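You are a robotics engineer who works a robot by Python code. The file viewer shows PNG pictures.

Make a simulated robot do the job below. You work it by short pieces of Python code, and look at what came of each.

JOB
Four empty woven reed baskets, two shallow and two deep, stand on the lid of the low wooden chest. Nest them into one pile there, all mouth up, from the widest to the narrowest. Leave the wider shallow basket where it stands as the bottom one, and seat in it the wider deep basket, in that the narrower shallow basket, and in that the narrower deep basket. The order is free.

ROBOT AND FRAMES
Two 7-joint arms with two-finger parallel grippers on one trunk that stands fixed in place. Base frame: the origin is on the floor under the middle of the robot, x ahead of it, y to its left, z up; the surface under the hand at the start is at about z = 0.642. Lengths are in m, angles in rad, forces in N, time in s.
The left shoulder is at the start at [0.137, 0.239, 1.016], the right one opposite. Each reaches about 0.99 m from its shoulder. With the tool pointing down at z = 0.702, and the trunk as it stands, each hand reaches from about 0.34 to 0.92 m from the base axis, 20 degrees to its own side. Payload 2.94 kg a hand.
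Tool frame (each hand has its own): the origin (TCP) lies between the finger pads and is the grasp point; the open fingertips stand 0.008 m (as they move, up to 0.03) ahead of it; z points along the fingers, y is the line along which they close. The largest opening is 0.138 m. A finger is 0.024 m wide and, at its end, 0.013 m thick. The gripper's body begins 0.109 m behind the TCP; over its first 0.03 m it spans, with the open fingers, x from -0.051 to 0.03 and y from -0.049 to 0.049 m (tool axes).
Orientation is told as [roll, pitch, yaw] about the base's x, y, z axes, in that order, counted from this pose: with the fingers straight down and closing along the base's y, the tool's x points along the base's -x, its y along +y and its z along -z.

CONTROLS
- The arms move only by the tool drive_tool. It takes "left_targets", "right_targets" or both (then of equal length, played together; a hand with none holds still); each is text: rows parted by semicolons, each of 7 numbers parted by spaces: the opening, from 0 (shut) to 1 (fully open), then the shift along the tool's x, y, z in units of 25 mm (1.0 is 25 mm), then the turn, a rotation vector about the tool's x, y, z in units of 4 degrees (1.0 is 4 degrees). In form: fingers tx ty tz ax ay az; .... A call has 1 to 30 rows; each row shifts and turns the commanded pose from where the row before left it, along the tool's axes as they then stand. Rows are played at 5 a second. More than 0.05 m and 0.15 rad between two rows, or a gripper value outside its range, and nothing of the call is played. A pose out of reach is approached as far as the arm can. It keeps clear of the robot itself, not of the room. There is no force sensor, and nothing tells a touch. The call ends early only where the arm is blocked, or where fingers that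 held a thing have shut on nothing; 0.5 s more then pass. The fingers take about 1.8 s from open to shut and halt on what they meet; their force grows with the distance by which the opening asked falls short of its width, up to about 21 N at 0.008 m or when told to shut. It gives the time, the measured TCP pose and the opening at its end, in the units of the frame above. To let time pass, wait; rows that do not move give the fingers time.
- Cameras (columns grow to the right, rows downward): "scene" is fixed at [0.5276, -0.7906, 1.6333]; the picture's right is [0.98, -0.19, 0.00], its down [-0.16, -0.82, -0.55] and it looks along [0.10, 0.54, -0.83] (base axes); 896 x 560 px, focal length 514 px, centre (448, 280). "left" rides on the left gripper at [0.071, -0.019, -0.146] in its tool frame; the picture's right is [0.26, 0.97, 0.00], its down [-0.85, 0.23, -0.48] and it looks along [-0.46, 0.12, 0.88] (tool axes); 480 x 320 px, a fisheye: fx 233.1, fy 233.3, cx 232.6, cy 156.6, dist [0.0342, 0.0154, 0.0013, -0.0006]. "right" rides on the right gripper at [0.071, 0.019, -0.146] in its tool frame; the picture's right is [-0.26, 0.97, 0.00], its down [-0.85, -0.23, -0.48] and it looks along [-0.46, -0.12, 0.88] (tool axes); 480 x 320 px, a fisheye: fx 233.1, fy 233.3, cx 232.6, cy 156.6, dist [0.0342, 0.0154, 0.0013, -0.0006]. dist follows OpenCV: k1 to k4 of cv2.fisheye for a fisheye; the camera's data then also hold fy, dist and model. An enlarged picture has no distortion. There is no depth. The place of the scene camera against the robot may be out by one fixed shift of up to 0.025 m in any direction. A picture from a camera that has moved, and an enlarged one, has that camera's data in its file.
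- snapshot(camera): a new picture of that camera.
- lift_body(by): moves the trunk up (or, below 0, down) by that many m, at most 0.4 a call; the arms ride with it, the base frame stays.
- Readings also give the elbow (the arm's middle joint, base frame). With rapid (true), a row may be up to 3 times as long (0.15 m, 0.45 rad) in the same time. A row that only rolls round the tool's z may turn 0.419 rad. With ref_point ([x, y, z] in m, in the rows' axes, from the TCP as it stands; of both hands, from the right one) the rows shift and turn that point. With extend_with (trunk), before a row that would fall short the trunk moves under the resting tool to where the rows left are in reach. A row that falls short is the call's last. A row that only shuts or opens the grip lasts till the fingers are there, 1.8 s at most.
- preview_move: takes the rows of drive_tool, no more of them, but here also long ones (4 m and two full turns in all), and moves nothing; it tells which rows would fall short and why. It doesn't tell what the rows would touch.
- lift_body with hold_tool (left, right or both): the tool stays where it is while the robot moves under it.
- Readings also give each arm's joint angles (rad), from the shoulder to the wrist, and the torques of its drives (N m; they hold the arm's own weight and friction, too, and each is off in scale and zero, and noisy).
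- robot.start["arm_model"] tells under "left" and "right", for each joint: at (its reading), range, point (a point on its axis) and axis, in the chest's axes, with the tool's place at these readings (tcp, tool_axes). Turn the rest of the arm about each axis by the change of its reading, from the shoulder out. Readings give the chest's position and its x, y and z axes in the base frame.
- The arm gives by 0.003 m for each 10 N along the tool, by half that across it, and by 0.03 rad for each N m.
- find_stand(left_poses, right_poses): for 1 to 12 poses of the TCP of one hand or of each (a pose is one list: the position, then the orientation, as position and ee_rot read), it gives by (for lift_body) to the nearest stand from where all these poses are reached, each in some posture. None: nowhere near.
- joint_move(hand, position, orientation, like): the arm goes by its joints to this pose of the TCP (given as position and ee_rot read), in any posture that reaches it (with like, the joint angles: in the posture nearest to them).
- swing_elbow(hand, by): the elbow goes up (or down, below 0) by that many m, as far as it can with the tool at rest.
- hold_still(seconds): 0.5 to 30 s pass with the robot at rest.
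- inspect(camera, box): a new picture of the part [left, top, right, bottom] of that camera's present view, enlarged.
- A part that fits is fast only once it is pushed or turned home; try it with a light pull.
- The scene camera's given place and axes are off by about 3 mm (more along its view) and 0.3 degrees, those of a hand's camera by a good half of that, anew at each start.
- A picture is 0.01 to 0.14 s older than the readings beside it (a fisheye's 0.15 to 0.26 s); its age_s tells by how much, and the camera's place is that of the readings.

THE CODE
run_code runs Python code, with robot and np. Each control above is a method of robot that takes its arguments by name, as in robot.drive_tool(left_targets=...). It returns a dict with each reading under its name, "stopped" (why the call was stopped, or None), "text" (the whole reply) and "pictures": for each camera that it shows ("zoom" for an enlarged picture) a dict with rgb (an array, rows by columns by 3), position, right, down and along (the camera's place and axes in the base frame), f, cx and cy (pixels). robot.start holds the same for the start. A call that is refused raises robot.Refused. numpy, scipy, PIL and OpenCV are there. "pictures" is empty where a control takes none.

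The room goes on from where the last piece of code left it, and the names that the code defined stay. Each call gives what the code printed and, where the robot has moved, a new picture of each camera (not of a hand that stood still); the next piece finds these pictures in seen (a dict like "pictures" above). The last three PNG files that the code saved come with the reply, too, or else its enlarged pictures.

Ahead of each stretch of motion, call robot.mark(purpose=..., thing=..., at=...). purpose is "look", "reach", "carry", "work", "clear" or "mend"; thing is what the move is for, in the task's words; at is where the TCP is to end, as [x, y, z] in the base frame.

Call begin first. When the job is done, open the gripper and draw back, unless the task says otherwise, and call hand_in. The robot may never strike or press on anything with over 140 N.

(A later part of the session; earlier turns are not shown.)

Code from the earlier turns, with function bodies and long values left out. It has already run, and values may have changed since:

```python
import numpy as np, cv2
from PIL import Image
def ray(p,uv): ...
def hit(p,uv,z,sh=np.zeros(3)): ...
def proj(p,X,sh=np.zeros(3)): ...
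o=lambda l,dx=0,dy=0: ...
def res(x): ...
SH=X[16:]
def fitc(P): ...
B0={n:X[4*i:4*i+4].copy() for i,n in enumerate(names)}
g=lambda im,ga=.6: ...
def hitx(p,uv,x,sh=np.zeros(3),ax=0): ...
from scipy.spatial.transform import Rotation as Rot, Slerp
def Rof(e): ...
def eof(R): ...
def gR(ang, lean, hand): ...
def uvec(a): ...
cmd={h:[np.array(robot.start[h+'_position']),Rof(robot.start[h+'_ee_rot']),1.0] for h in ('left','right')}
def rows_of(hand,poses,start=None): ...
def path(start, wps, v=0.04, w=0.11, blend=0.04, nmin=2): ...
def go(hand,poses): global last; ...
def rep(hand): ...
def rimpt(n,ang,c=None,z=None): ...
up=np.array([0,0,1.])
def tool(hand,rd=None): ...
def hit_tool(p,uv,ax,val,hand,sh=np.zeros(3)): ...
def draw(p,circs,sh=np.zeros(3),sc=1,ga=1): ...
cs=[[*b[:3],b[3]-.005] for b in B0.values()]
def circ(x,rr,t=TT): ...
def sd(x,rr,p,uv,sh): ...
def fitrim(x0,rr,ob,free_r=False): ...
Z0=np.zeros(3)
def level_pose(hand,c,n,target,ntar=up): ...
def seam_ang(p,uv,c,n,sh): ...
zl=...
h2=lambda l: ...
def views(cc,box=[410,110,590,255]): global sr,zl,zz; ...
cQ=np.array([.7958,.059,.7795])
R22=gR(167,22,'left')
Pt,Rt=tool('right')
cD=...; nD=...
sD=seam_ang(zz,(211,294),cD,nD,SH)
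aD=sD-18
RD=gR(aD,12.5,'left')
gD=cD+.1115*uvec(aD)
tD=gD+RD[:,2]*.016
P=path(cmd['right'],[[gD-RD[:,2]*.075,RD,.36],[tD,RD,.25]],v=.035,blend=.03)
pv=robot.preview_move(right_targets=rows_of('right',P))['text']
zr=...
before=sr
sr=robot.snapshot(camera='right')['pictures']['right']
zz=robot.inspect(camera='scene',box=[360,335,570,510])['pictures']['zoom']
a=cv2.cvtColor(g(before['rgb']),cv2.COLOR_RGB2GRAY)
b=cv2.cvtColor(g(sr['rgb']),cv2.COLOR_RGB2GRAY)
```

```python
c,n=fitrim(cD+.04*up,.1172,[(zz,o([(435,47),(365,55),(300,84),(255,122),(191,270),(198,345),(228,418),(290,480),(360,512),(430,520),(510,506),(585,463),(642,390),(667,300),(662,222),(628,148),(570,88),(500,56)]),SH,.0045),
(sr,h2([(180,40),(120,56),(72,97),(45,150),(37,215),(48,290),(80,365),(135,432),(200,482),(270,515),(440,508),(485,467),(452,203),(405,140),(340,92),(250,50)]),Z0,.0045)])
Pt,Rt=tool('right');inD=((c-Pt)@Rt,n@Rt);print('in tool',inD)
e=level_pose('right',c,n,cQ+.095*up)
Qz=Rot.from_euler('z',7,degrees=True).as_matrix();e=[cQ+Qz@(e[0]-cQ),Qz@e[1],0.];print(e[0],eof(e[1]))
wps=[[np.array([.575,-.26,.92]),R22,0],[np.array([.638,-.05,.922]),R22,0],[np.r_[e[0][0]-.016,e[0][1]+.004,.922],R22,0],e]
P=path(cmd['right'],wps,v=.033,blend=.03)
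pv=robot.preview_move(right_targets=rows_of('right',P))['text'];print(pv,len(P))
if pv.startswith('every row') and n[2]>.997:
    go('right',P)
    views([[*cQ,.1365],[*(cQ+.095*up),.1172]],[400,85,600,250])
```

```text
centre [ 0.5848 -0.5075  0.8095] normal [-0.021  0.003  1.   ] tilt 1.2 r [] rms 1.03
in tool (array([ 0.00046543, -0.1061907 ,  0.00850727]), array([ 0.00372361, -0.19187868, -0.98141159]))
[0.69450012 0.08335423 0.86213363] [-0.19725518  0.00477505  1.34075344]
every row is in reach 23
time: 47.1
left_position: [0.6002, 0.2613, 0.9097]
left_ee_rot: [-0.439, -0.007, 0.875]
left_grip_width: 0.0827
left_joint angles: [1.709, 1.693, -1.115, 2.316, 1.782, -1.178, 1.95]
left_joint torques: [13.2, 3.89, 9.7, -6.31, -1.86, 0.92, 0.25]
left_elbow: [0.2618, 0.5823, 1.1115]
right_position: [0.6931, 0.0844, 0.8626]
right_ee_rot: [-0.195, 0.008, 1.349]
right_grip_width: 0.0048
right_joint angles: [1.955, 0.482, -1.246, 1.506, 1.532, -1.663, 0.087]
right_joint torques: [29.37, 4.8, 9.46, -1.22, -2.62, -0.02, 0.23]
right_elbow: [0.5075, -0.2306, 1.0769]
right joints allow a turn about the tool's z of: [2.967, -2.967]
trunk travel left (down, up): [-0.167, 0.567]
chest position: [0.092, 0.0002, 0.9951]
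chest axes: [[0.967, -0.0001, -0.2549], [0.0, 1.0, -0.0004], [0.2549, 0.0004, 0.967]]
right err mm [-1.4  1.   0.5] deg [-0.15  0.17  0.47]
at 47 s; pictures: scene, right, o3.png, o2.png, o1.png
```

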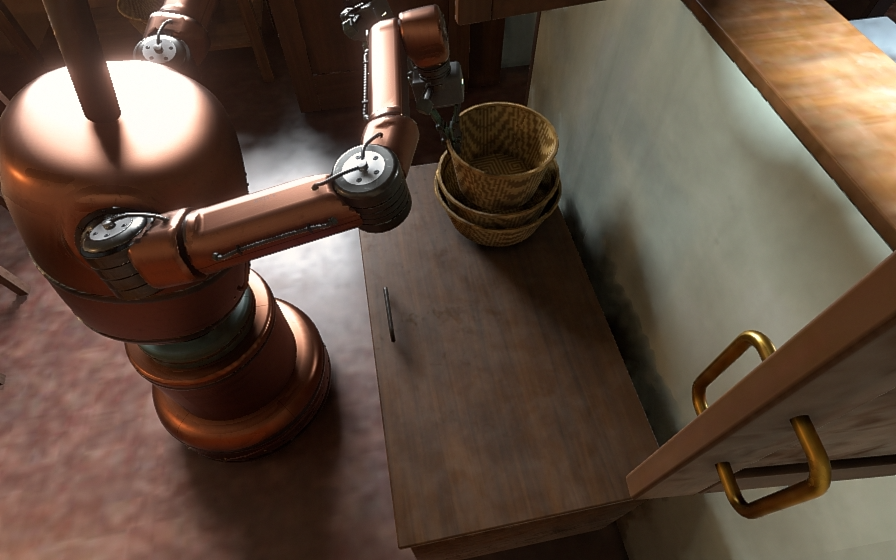

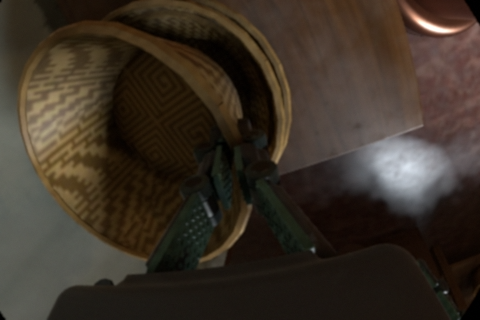

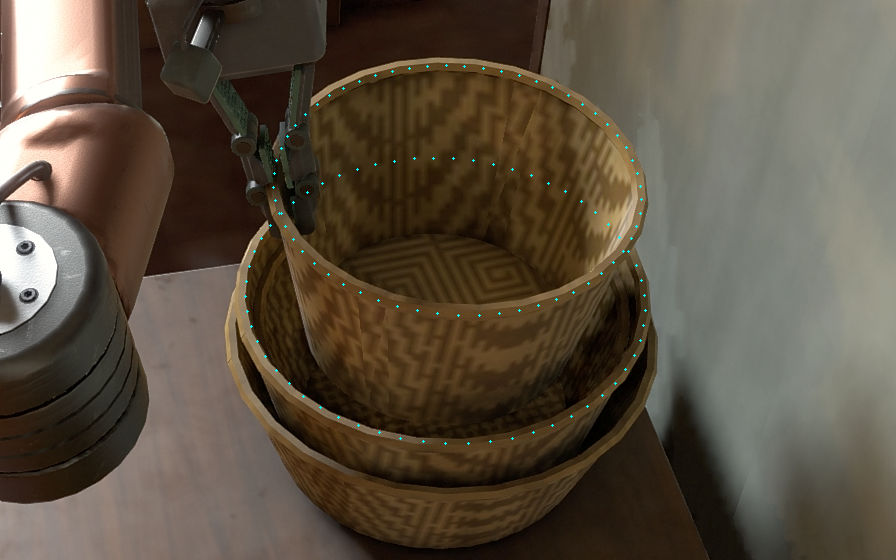

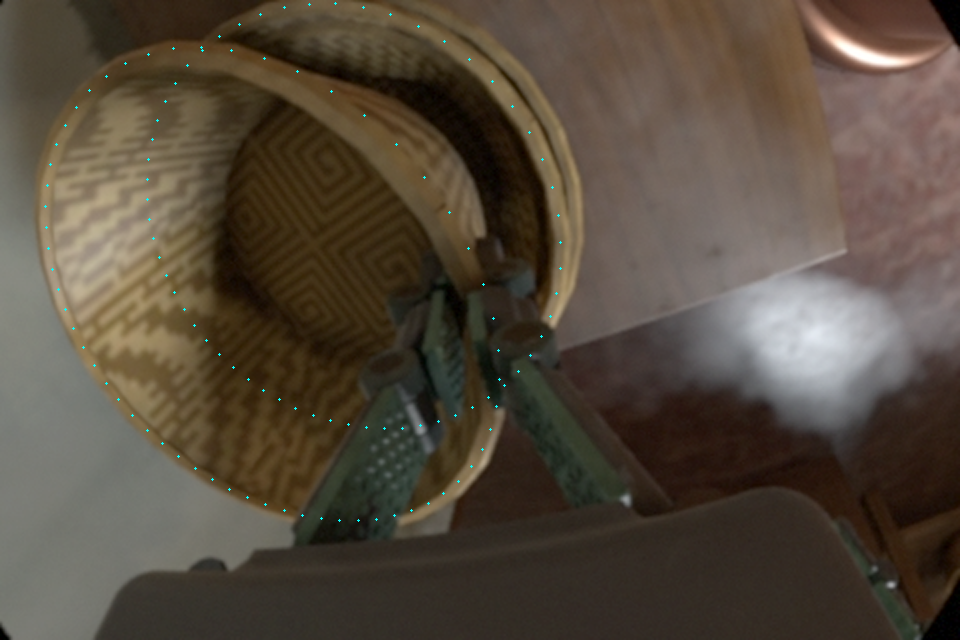

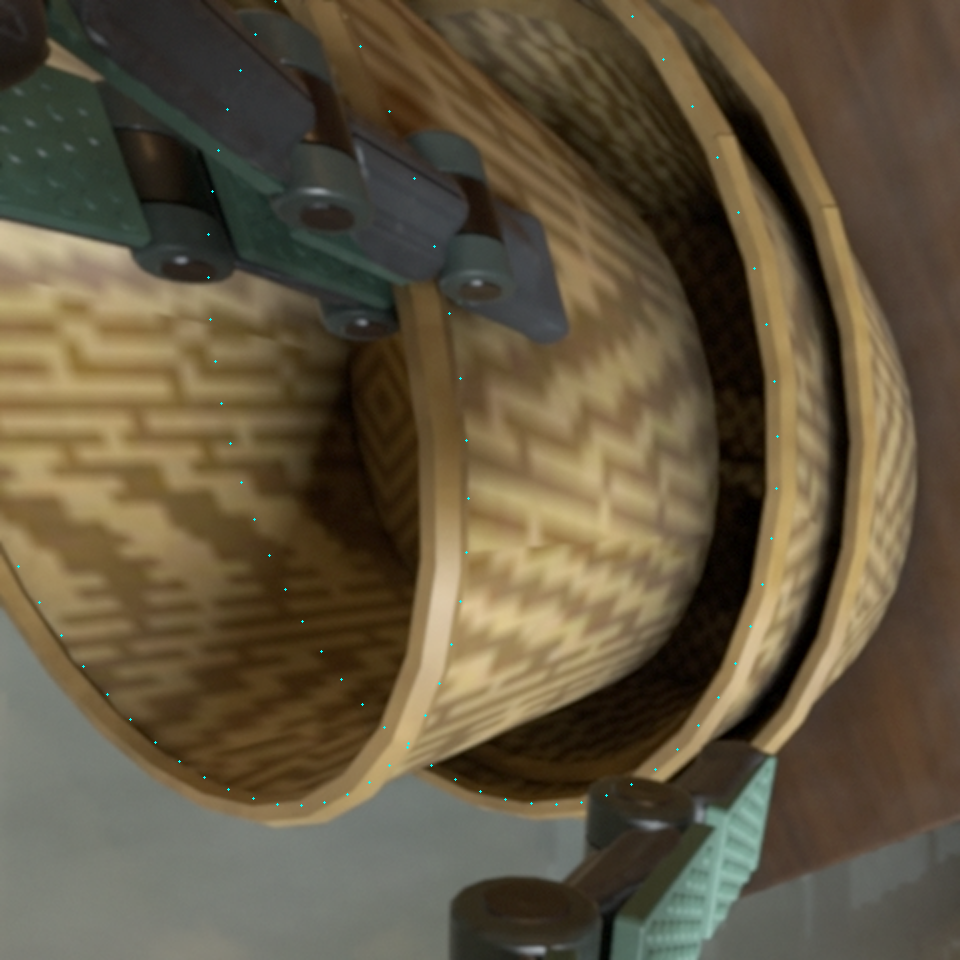

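```python
c,n=fitrim(cQ+.095*up,.1172,[(zz,o([(445,57),(380,65),(325,89),(275,210),(300,255),(350,292),(410,314),(480,320),(550,309),(605,281),(640,235),(647,190),(630,140),(585,95),(520,66)]),SH,.0045),
(sr,h2([(180,40),(120,56),(72,97),(45,150),(37,215),(48,290),(80,365),(135,432),(200,482),(270,515),(440,508),(485,467),(452,203),(405,140),(340,92),(250,50)]),Z0,.0045),
(zl,h2([(5,608),(65,688),(135,760),(205,808),(280,827),(340,814),(400,765),(438,695),(460,590),(466,470),(455,340)]),Z0,.0045)])
Pt,Rt=tool('right');print('in tool',(c-Pt)@Rt,n@Rt)
ur=(Pt-c)*[1,1,0];ur/=np.linalg.norm(ur)
nt=np.array([-.015,0,1]);nt/=np.linalg.norm(nt)
e=level_pose('right',c,n,np.array([.795,.0588,.8035])-.003*ur,ntar=nt)
print(e[0],eof(e[1]))
if n[2]>.997:
    P=path(cmd['right'],[e],v=.017,w=.05)
    robot.mark(purpose='carry',thing='the narrower deep basket',at=e[0].tolist())
    go('right',P)
    views([[*cQ,.1365]])
```

```text
centre [0.7977 0.0592 0.8763] normal [ 0.009 -0.011  1.   ] tilt 0.8 r [] rms 1.18
in tool [ 0.00163266 -0.10818345  0.00746156] [ 0.01636249 -0.20476847 -0.97867367]
[0.69507571 0.08206114 0.7865915 ] [-0.22318219  0.00962144  1.34040728]
time: 48.9
left_position: [0.6002, 0.2611, 0.9095]
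left_ee_rot: [-0.439, -0.007, 0.875]
left_grip_width: 0.0827
left_joint angles: [1.709, 1.693, -1.115, 2.316, 1.784, -1.178, 1.95]
left_joint torques: [13.08, 4.43, 10.28, -5.65, -1.93, 0.89, 0.33]
left_elbow: [0.2618, 0.5823, 1.1115]
right_position: [0.6925, 0.083, 0.7876]
right_ee_rot: [-0.221, 0.009, 1.347]
right_grip_width: 0.0048
right_joint angles: [1.85, 0.468, -1.312, 1.567, 1.412, -1.585, 0.14]
right_joint torques: [28.97, 5.41, 10.08, -0.7, -2.7, -0.18, 0.2]
right_elbow: [0.511, -0.2378, 1.0302]
right joints allow a turn about the tool's z of: [2.967, -3.142]
trunk travel left (down, up): [-0.167, 0.567]
chest position: [0.092, 0.0001, 0.9951]
chest axes: [[0.967, -0.0001, -0.2549], [0.0, 1.0, -0.0003], [0.2549, 0.0003, 0.967]]
right err mm [-2.6  0.9  1. ] deg [0.06 0.11 0.38]
at 49 s; pictures: scene, right, o3.png, o2.png, o1.png
```

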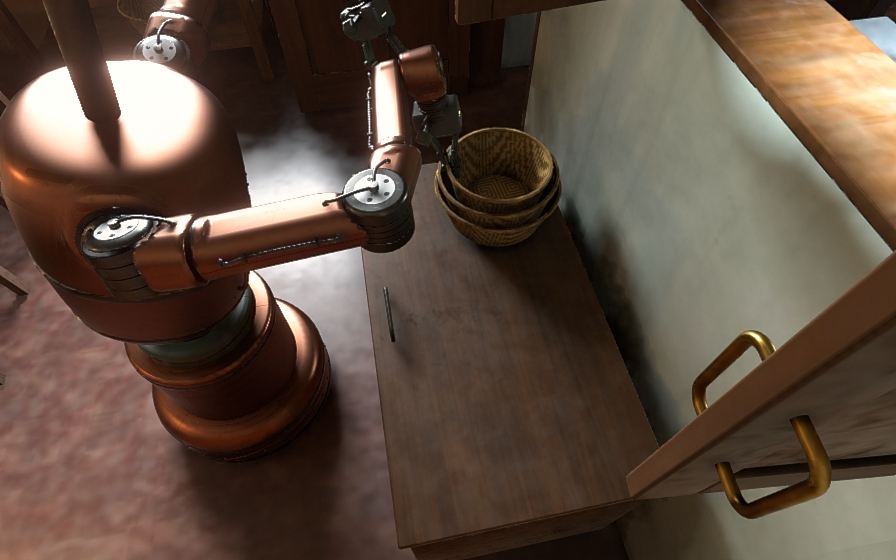

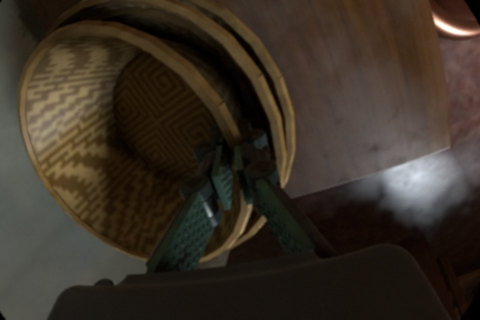

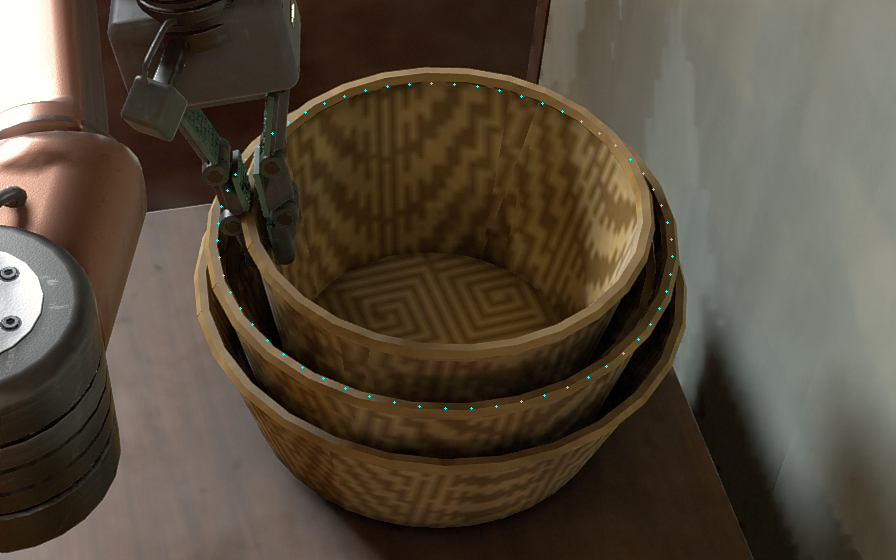

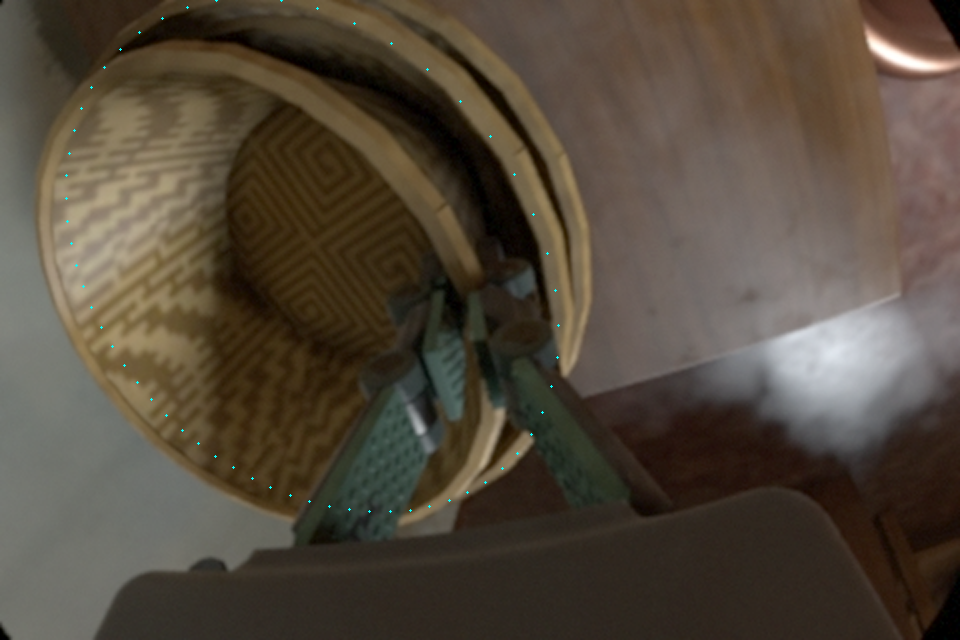

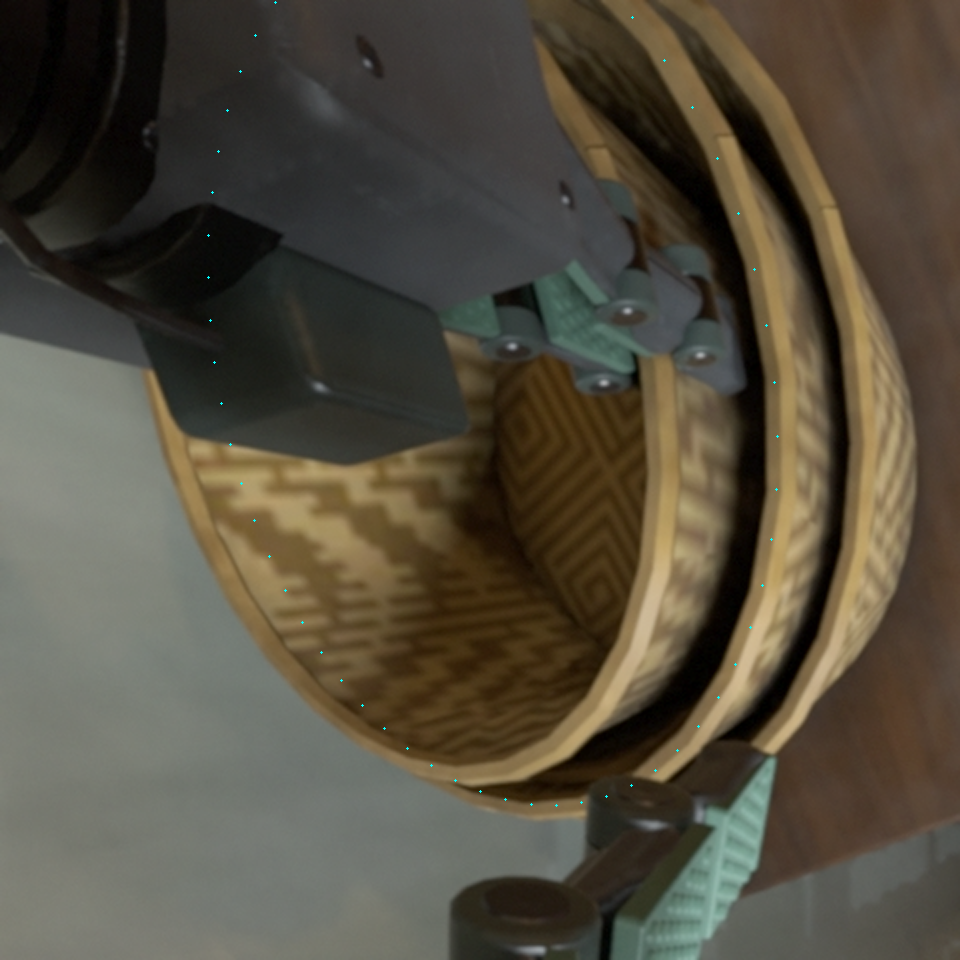

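```python
p0,Rr,_=cmd['right'];p1=p0-.002*up;p2=p1-ur*.002;ax=Rr[:,2]
endp=np.array([.54,-.10,.90])
P=[[p1,Rr,0.],[p2,Rr,.10]]+path([p2,Rr,.10],[[p2-ax*.025,Rr,.11],[p2-ax*.095,Rr,.25],[endp,Rr,1.]],v=.03,blend=.025)
pv=robot.preview_move(right_targets=rows_of('right',P))['text'];print(pv,len(P))
if pv.startswith('every row'):
    robot.mark(purpose='clear',thing='the narrower deep basket',at=endp.tolist())
    go('right',P)
    views([])
```

```text
every row is in reach 15
time: 52.4
left_position: [0.6001, 0.261, 0.9096]
left_ee_rot: [-0.439, -0.007, 0.875]
left_grip_width: 0.0827
left_joint angles: [1.703, 1.691, -1.117, 2.314, 1.78, -1.175, 1.95]
left_joint torques: [13.74, 3.69, 9.97, -5.43, -1.96, 0.77, 0.35]
left_elbow: [0.2597, 0.5805, 1.113]
right_position: [0.5371, -0.0984, 0.9014]
right_ee_rot: [-0.22, 0.011, 1.347]
right_grip_width: 0.1379
right_joint angles: [1.861, 1.051, -1.054, 2.33, 1.742, -1.737, 0.36]
right_joint torques: [21.09, 3.62, 8.42, -4.61, -1.88, -0.3, 0.14]
right_elbow: [0.4474, -0.4369, 1.1013]
right joints allow a turn about the tool's z of: [2.618, -3.316]
trunk travel left (down, up): [-0.167, 0.567]
chest position: [0.0927, 0.0009, 0.9961]
chest axes: [[0.9675, 0.0, -0.253], [-0.0001, 1.0, -0.0001], [0.253, 0.0001, 0.9675]]
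right err mm [-2.9  1.6  1.4] deg [-0.04  0.2   0.38]
at 52 s; pictures: scene, right, o3.png, o2.png, o1.png
```

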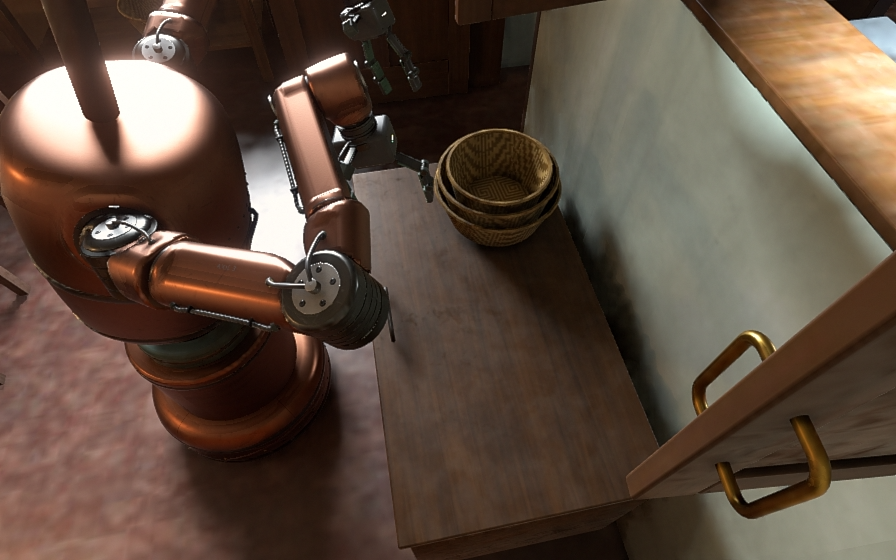

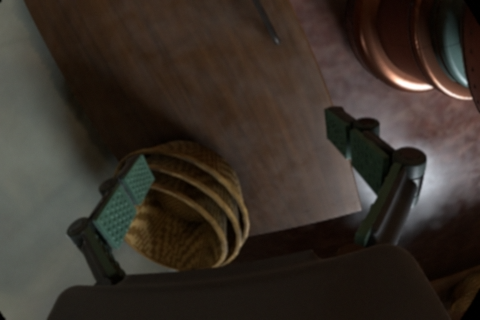

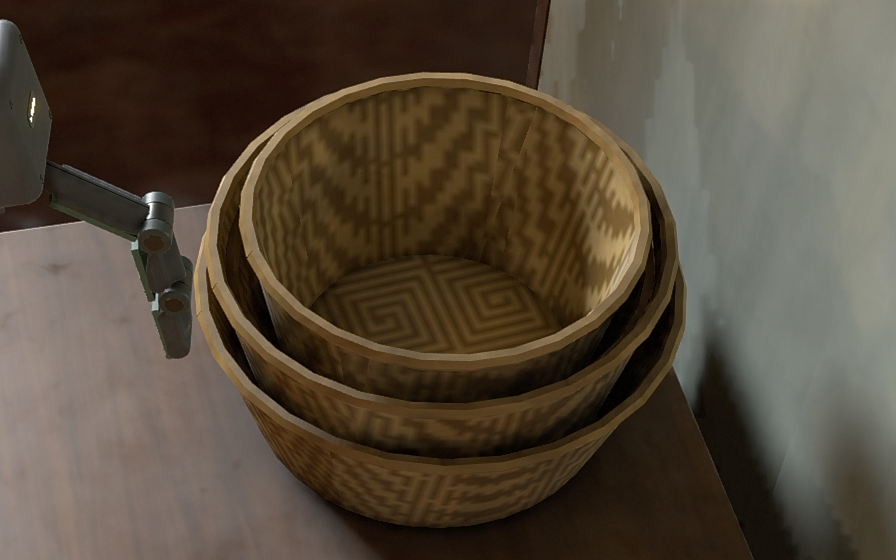

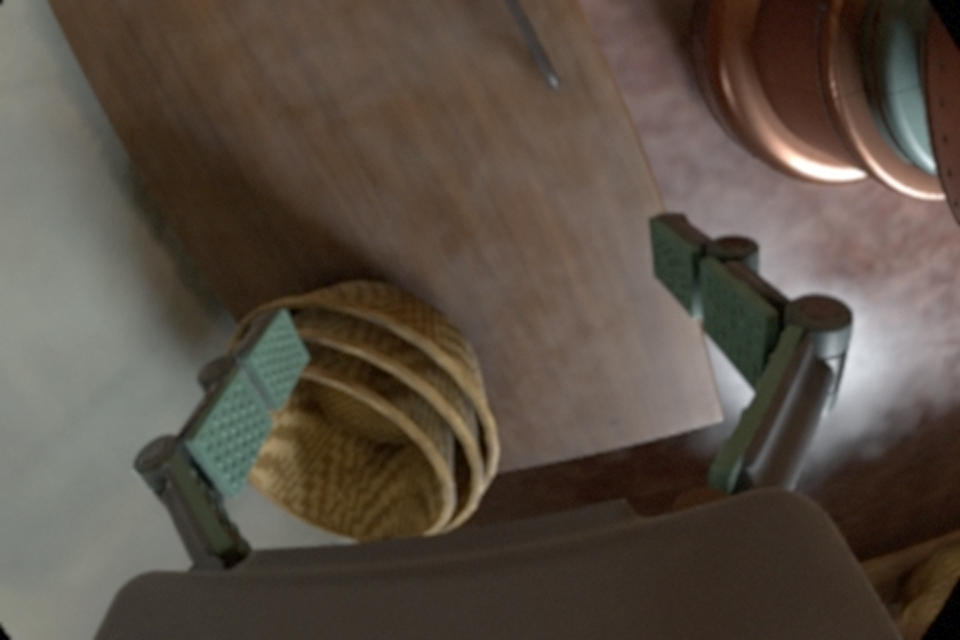

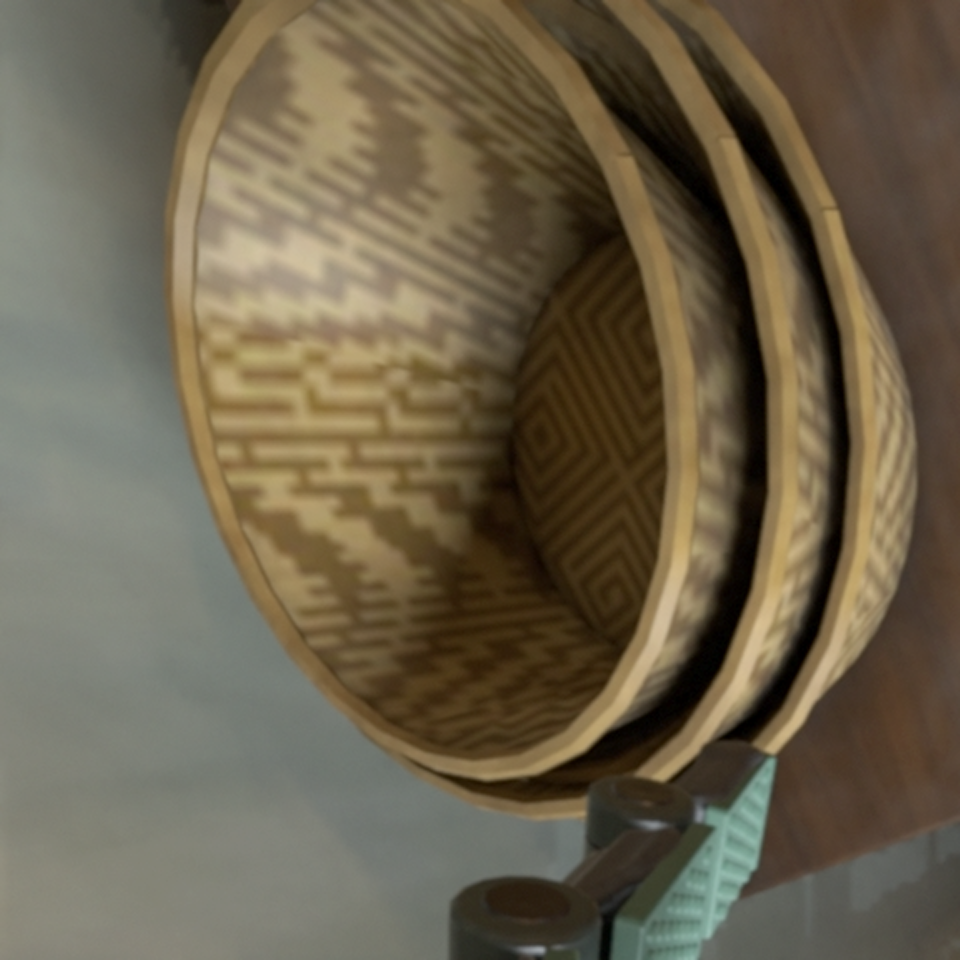

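```python
c,n=fitrim(cQ+.02*up,.1172,[(zz,o([(430,72),(365,81),(305,106),(260,150),(239,210),(250,265),(285,308),(340,346),(410,366),(480,367),(550,350),(610,313),(645,258),(651,210),(632,160),(585,113),(520,83)]),SH,.0045),
(zl,h2([(212,45),(180,125),(165,240),(175,370),(203,490),(245,590),(305,680),(370,740),(440,775),(490,781),(550,768),(605,732),(650,675),(682,585),(696,470),(693,370),(672,260),(632,155),(580,65)]),Z0,.0045)])
print('offset from the bottom basket at the start',(c[:2]-B0['A'][:2]).round(4),'rise',round(c[2]-.7715,4))
```

```text
centre [0.7951 0.0586 0.7999] normal [-0.015 -0.011  1.   ] tilt 1.1 r [] rms 0.94
offset from the bottom basket at the start [-0.0012  0.0001] rise 0.0284
at 52 s; pictures: none, as the robot has not moved
```

Request:
hand_in()

```text
Handed in.
```

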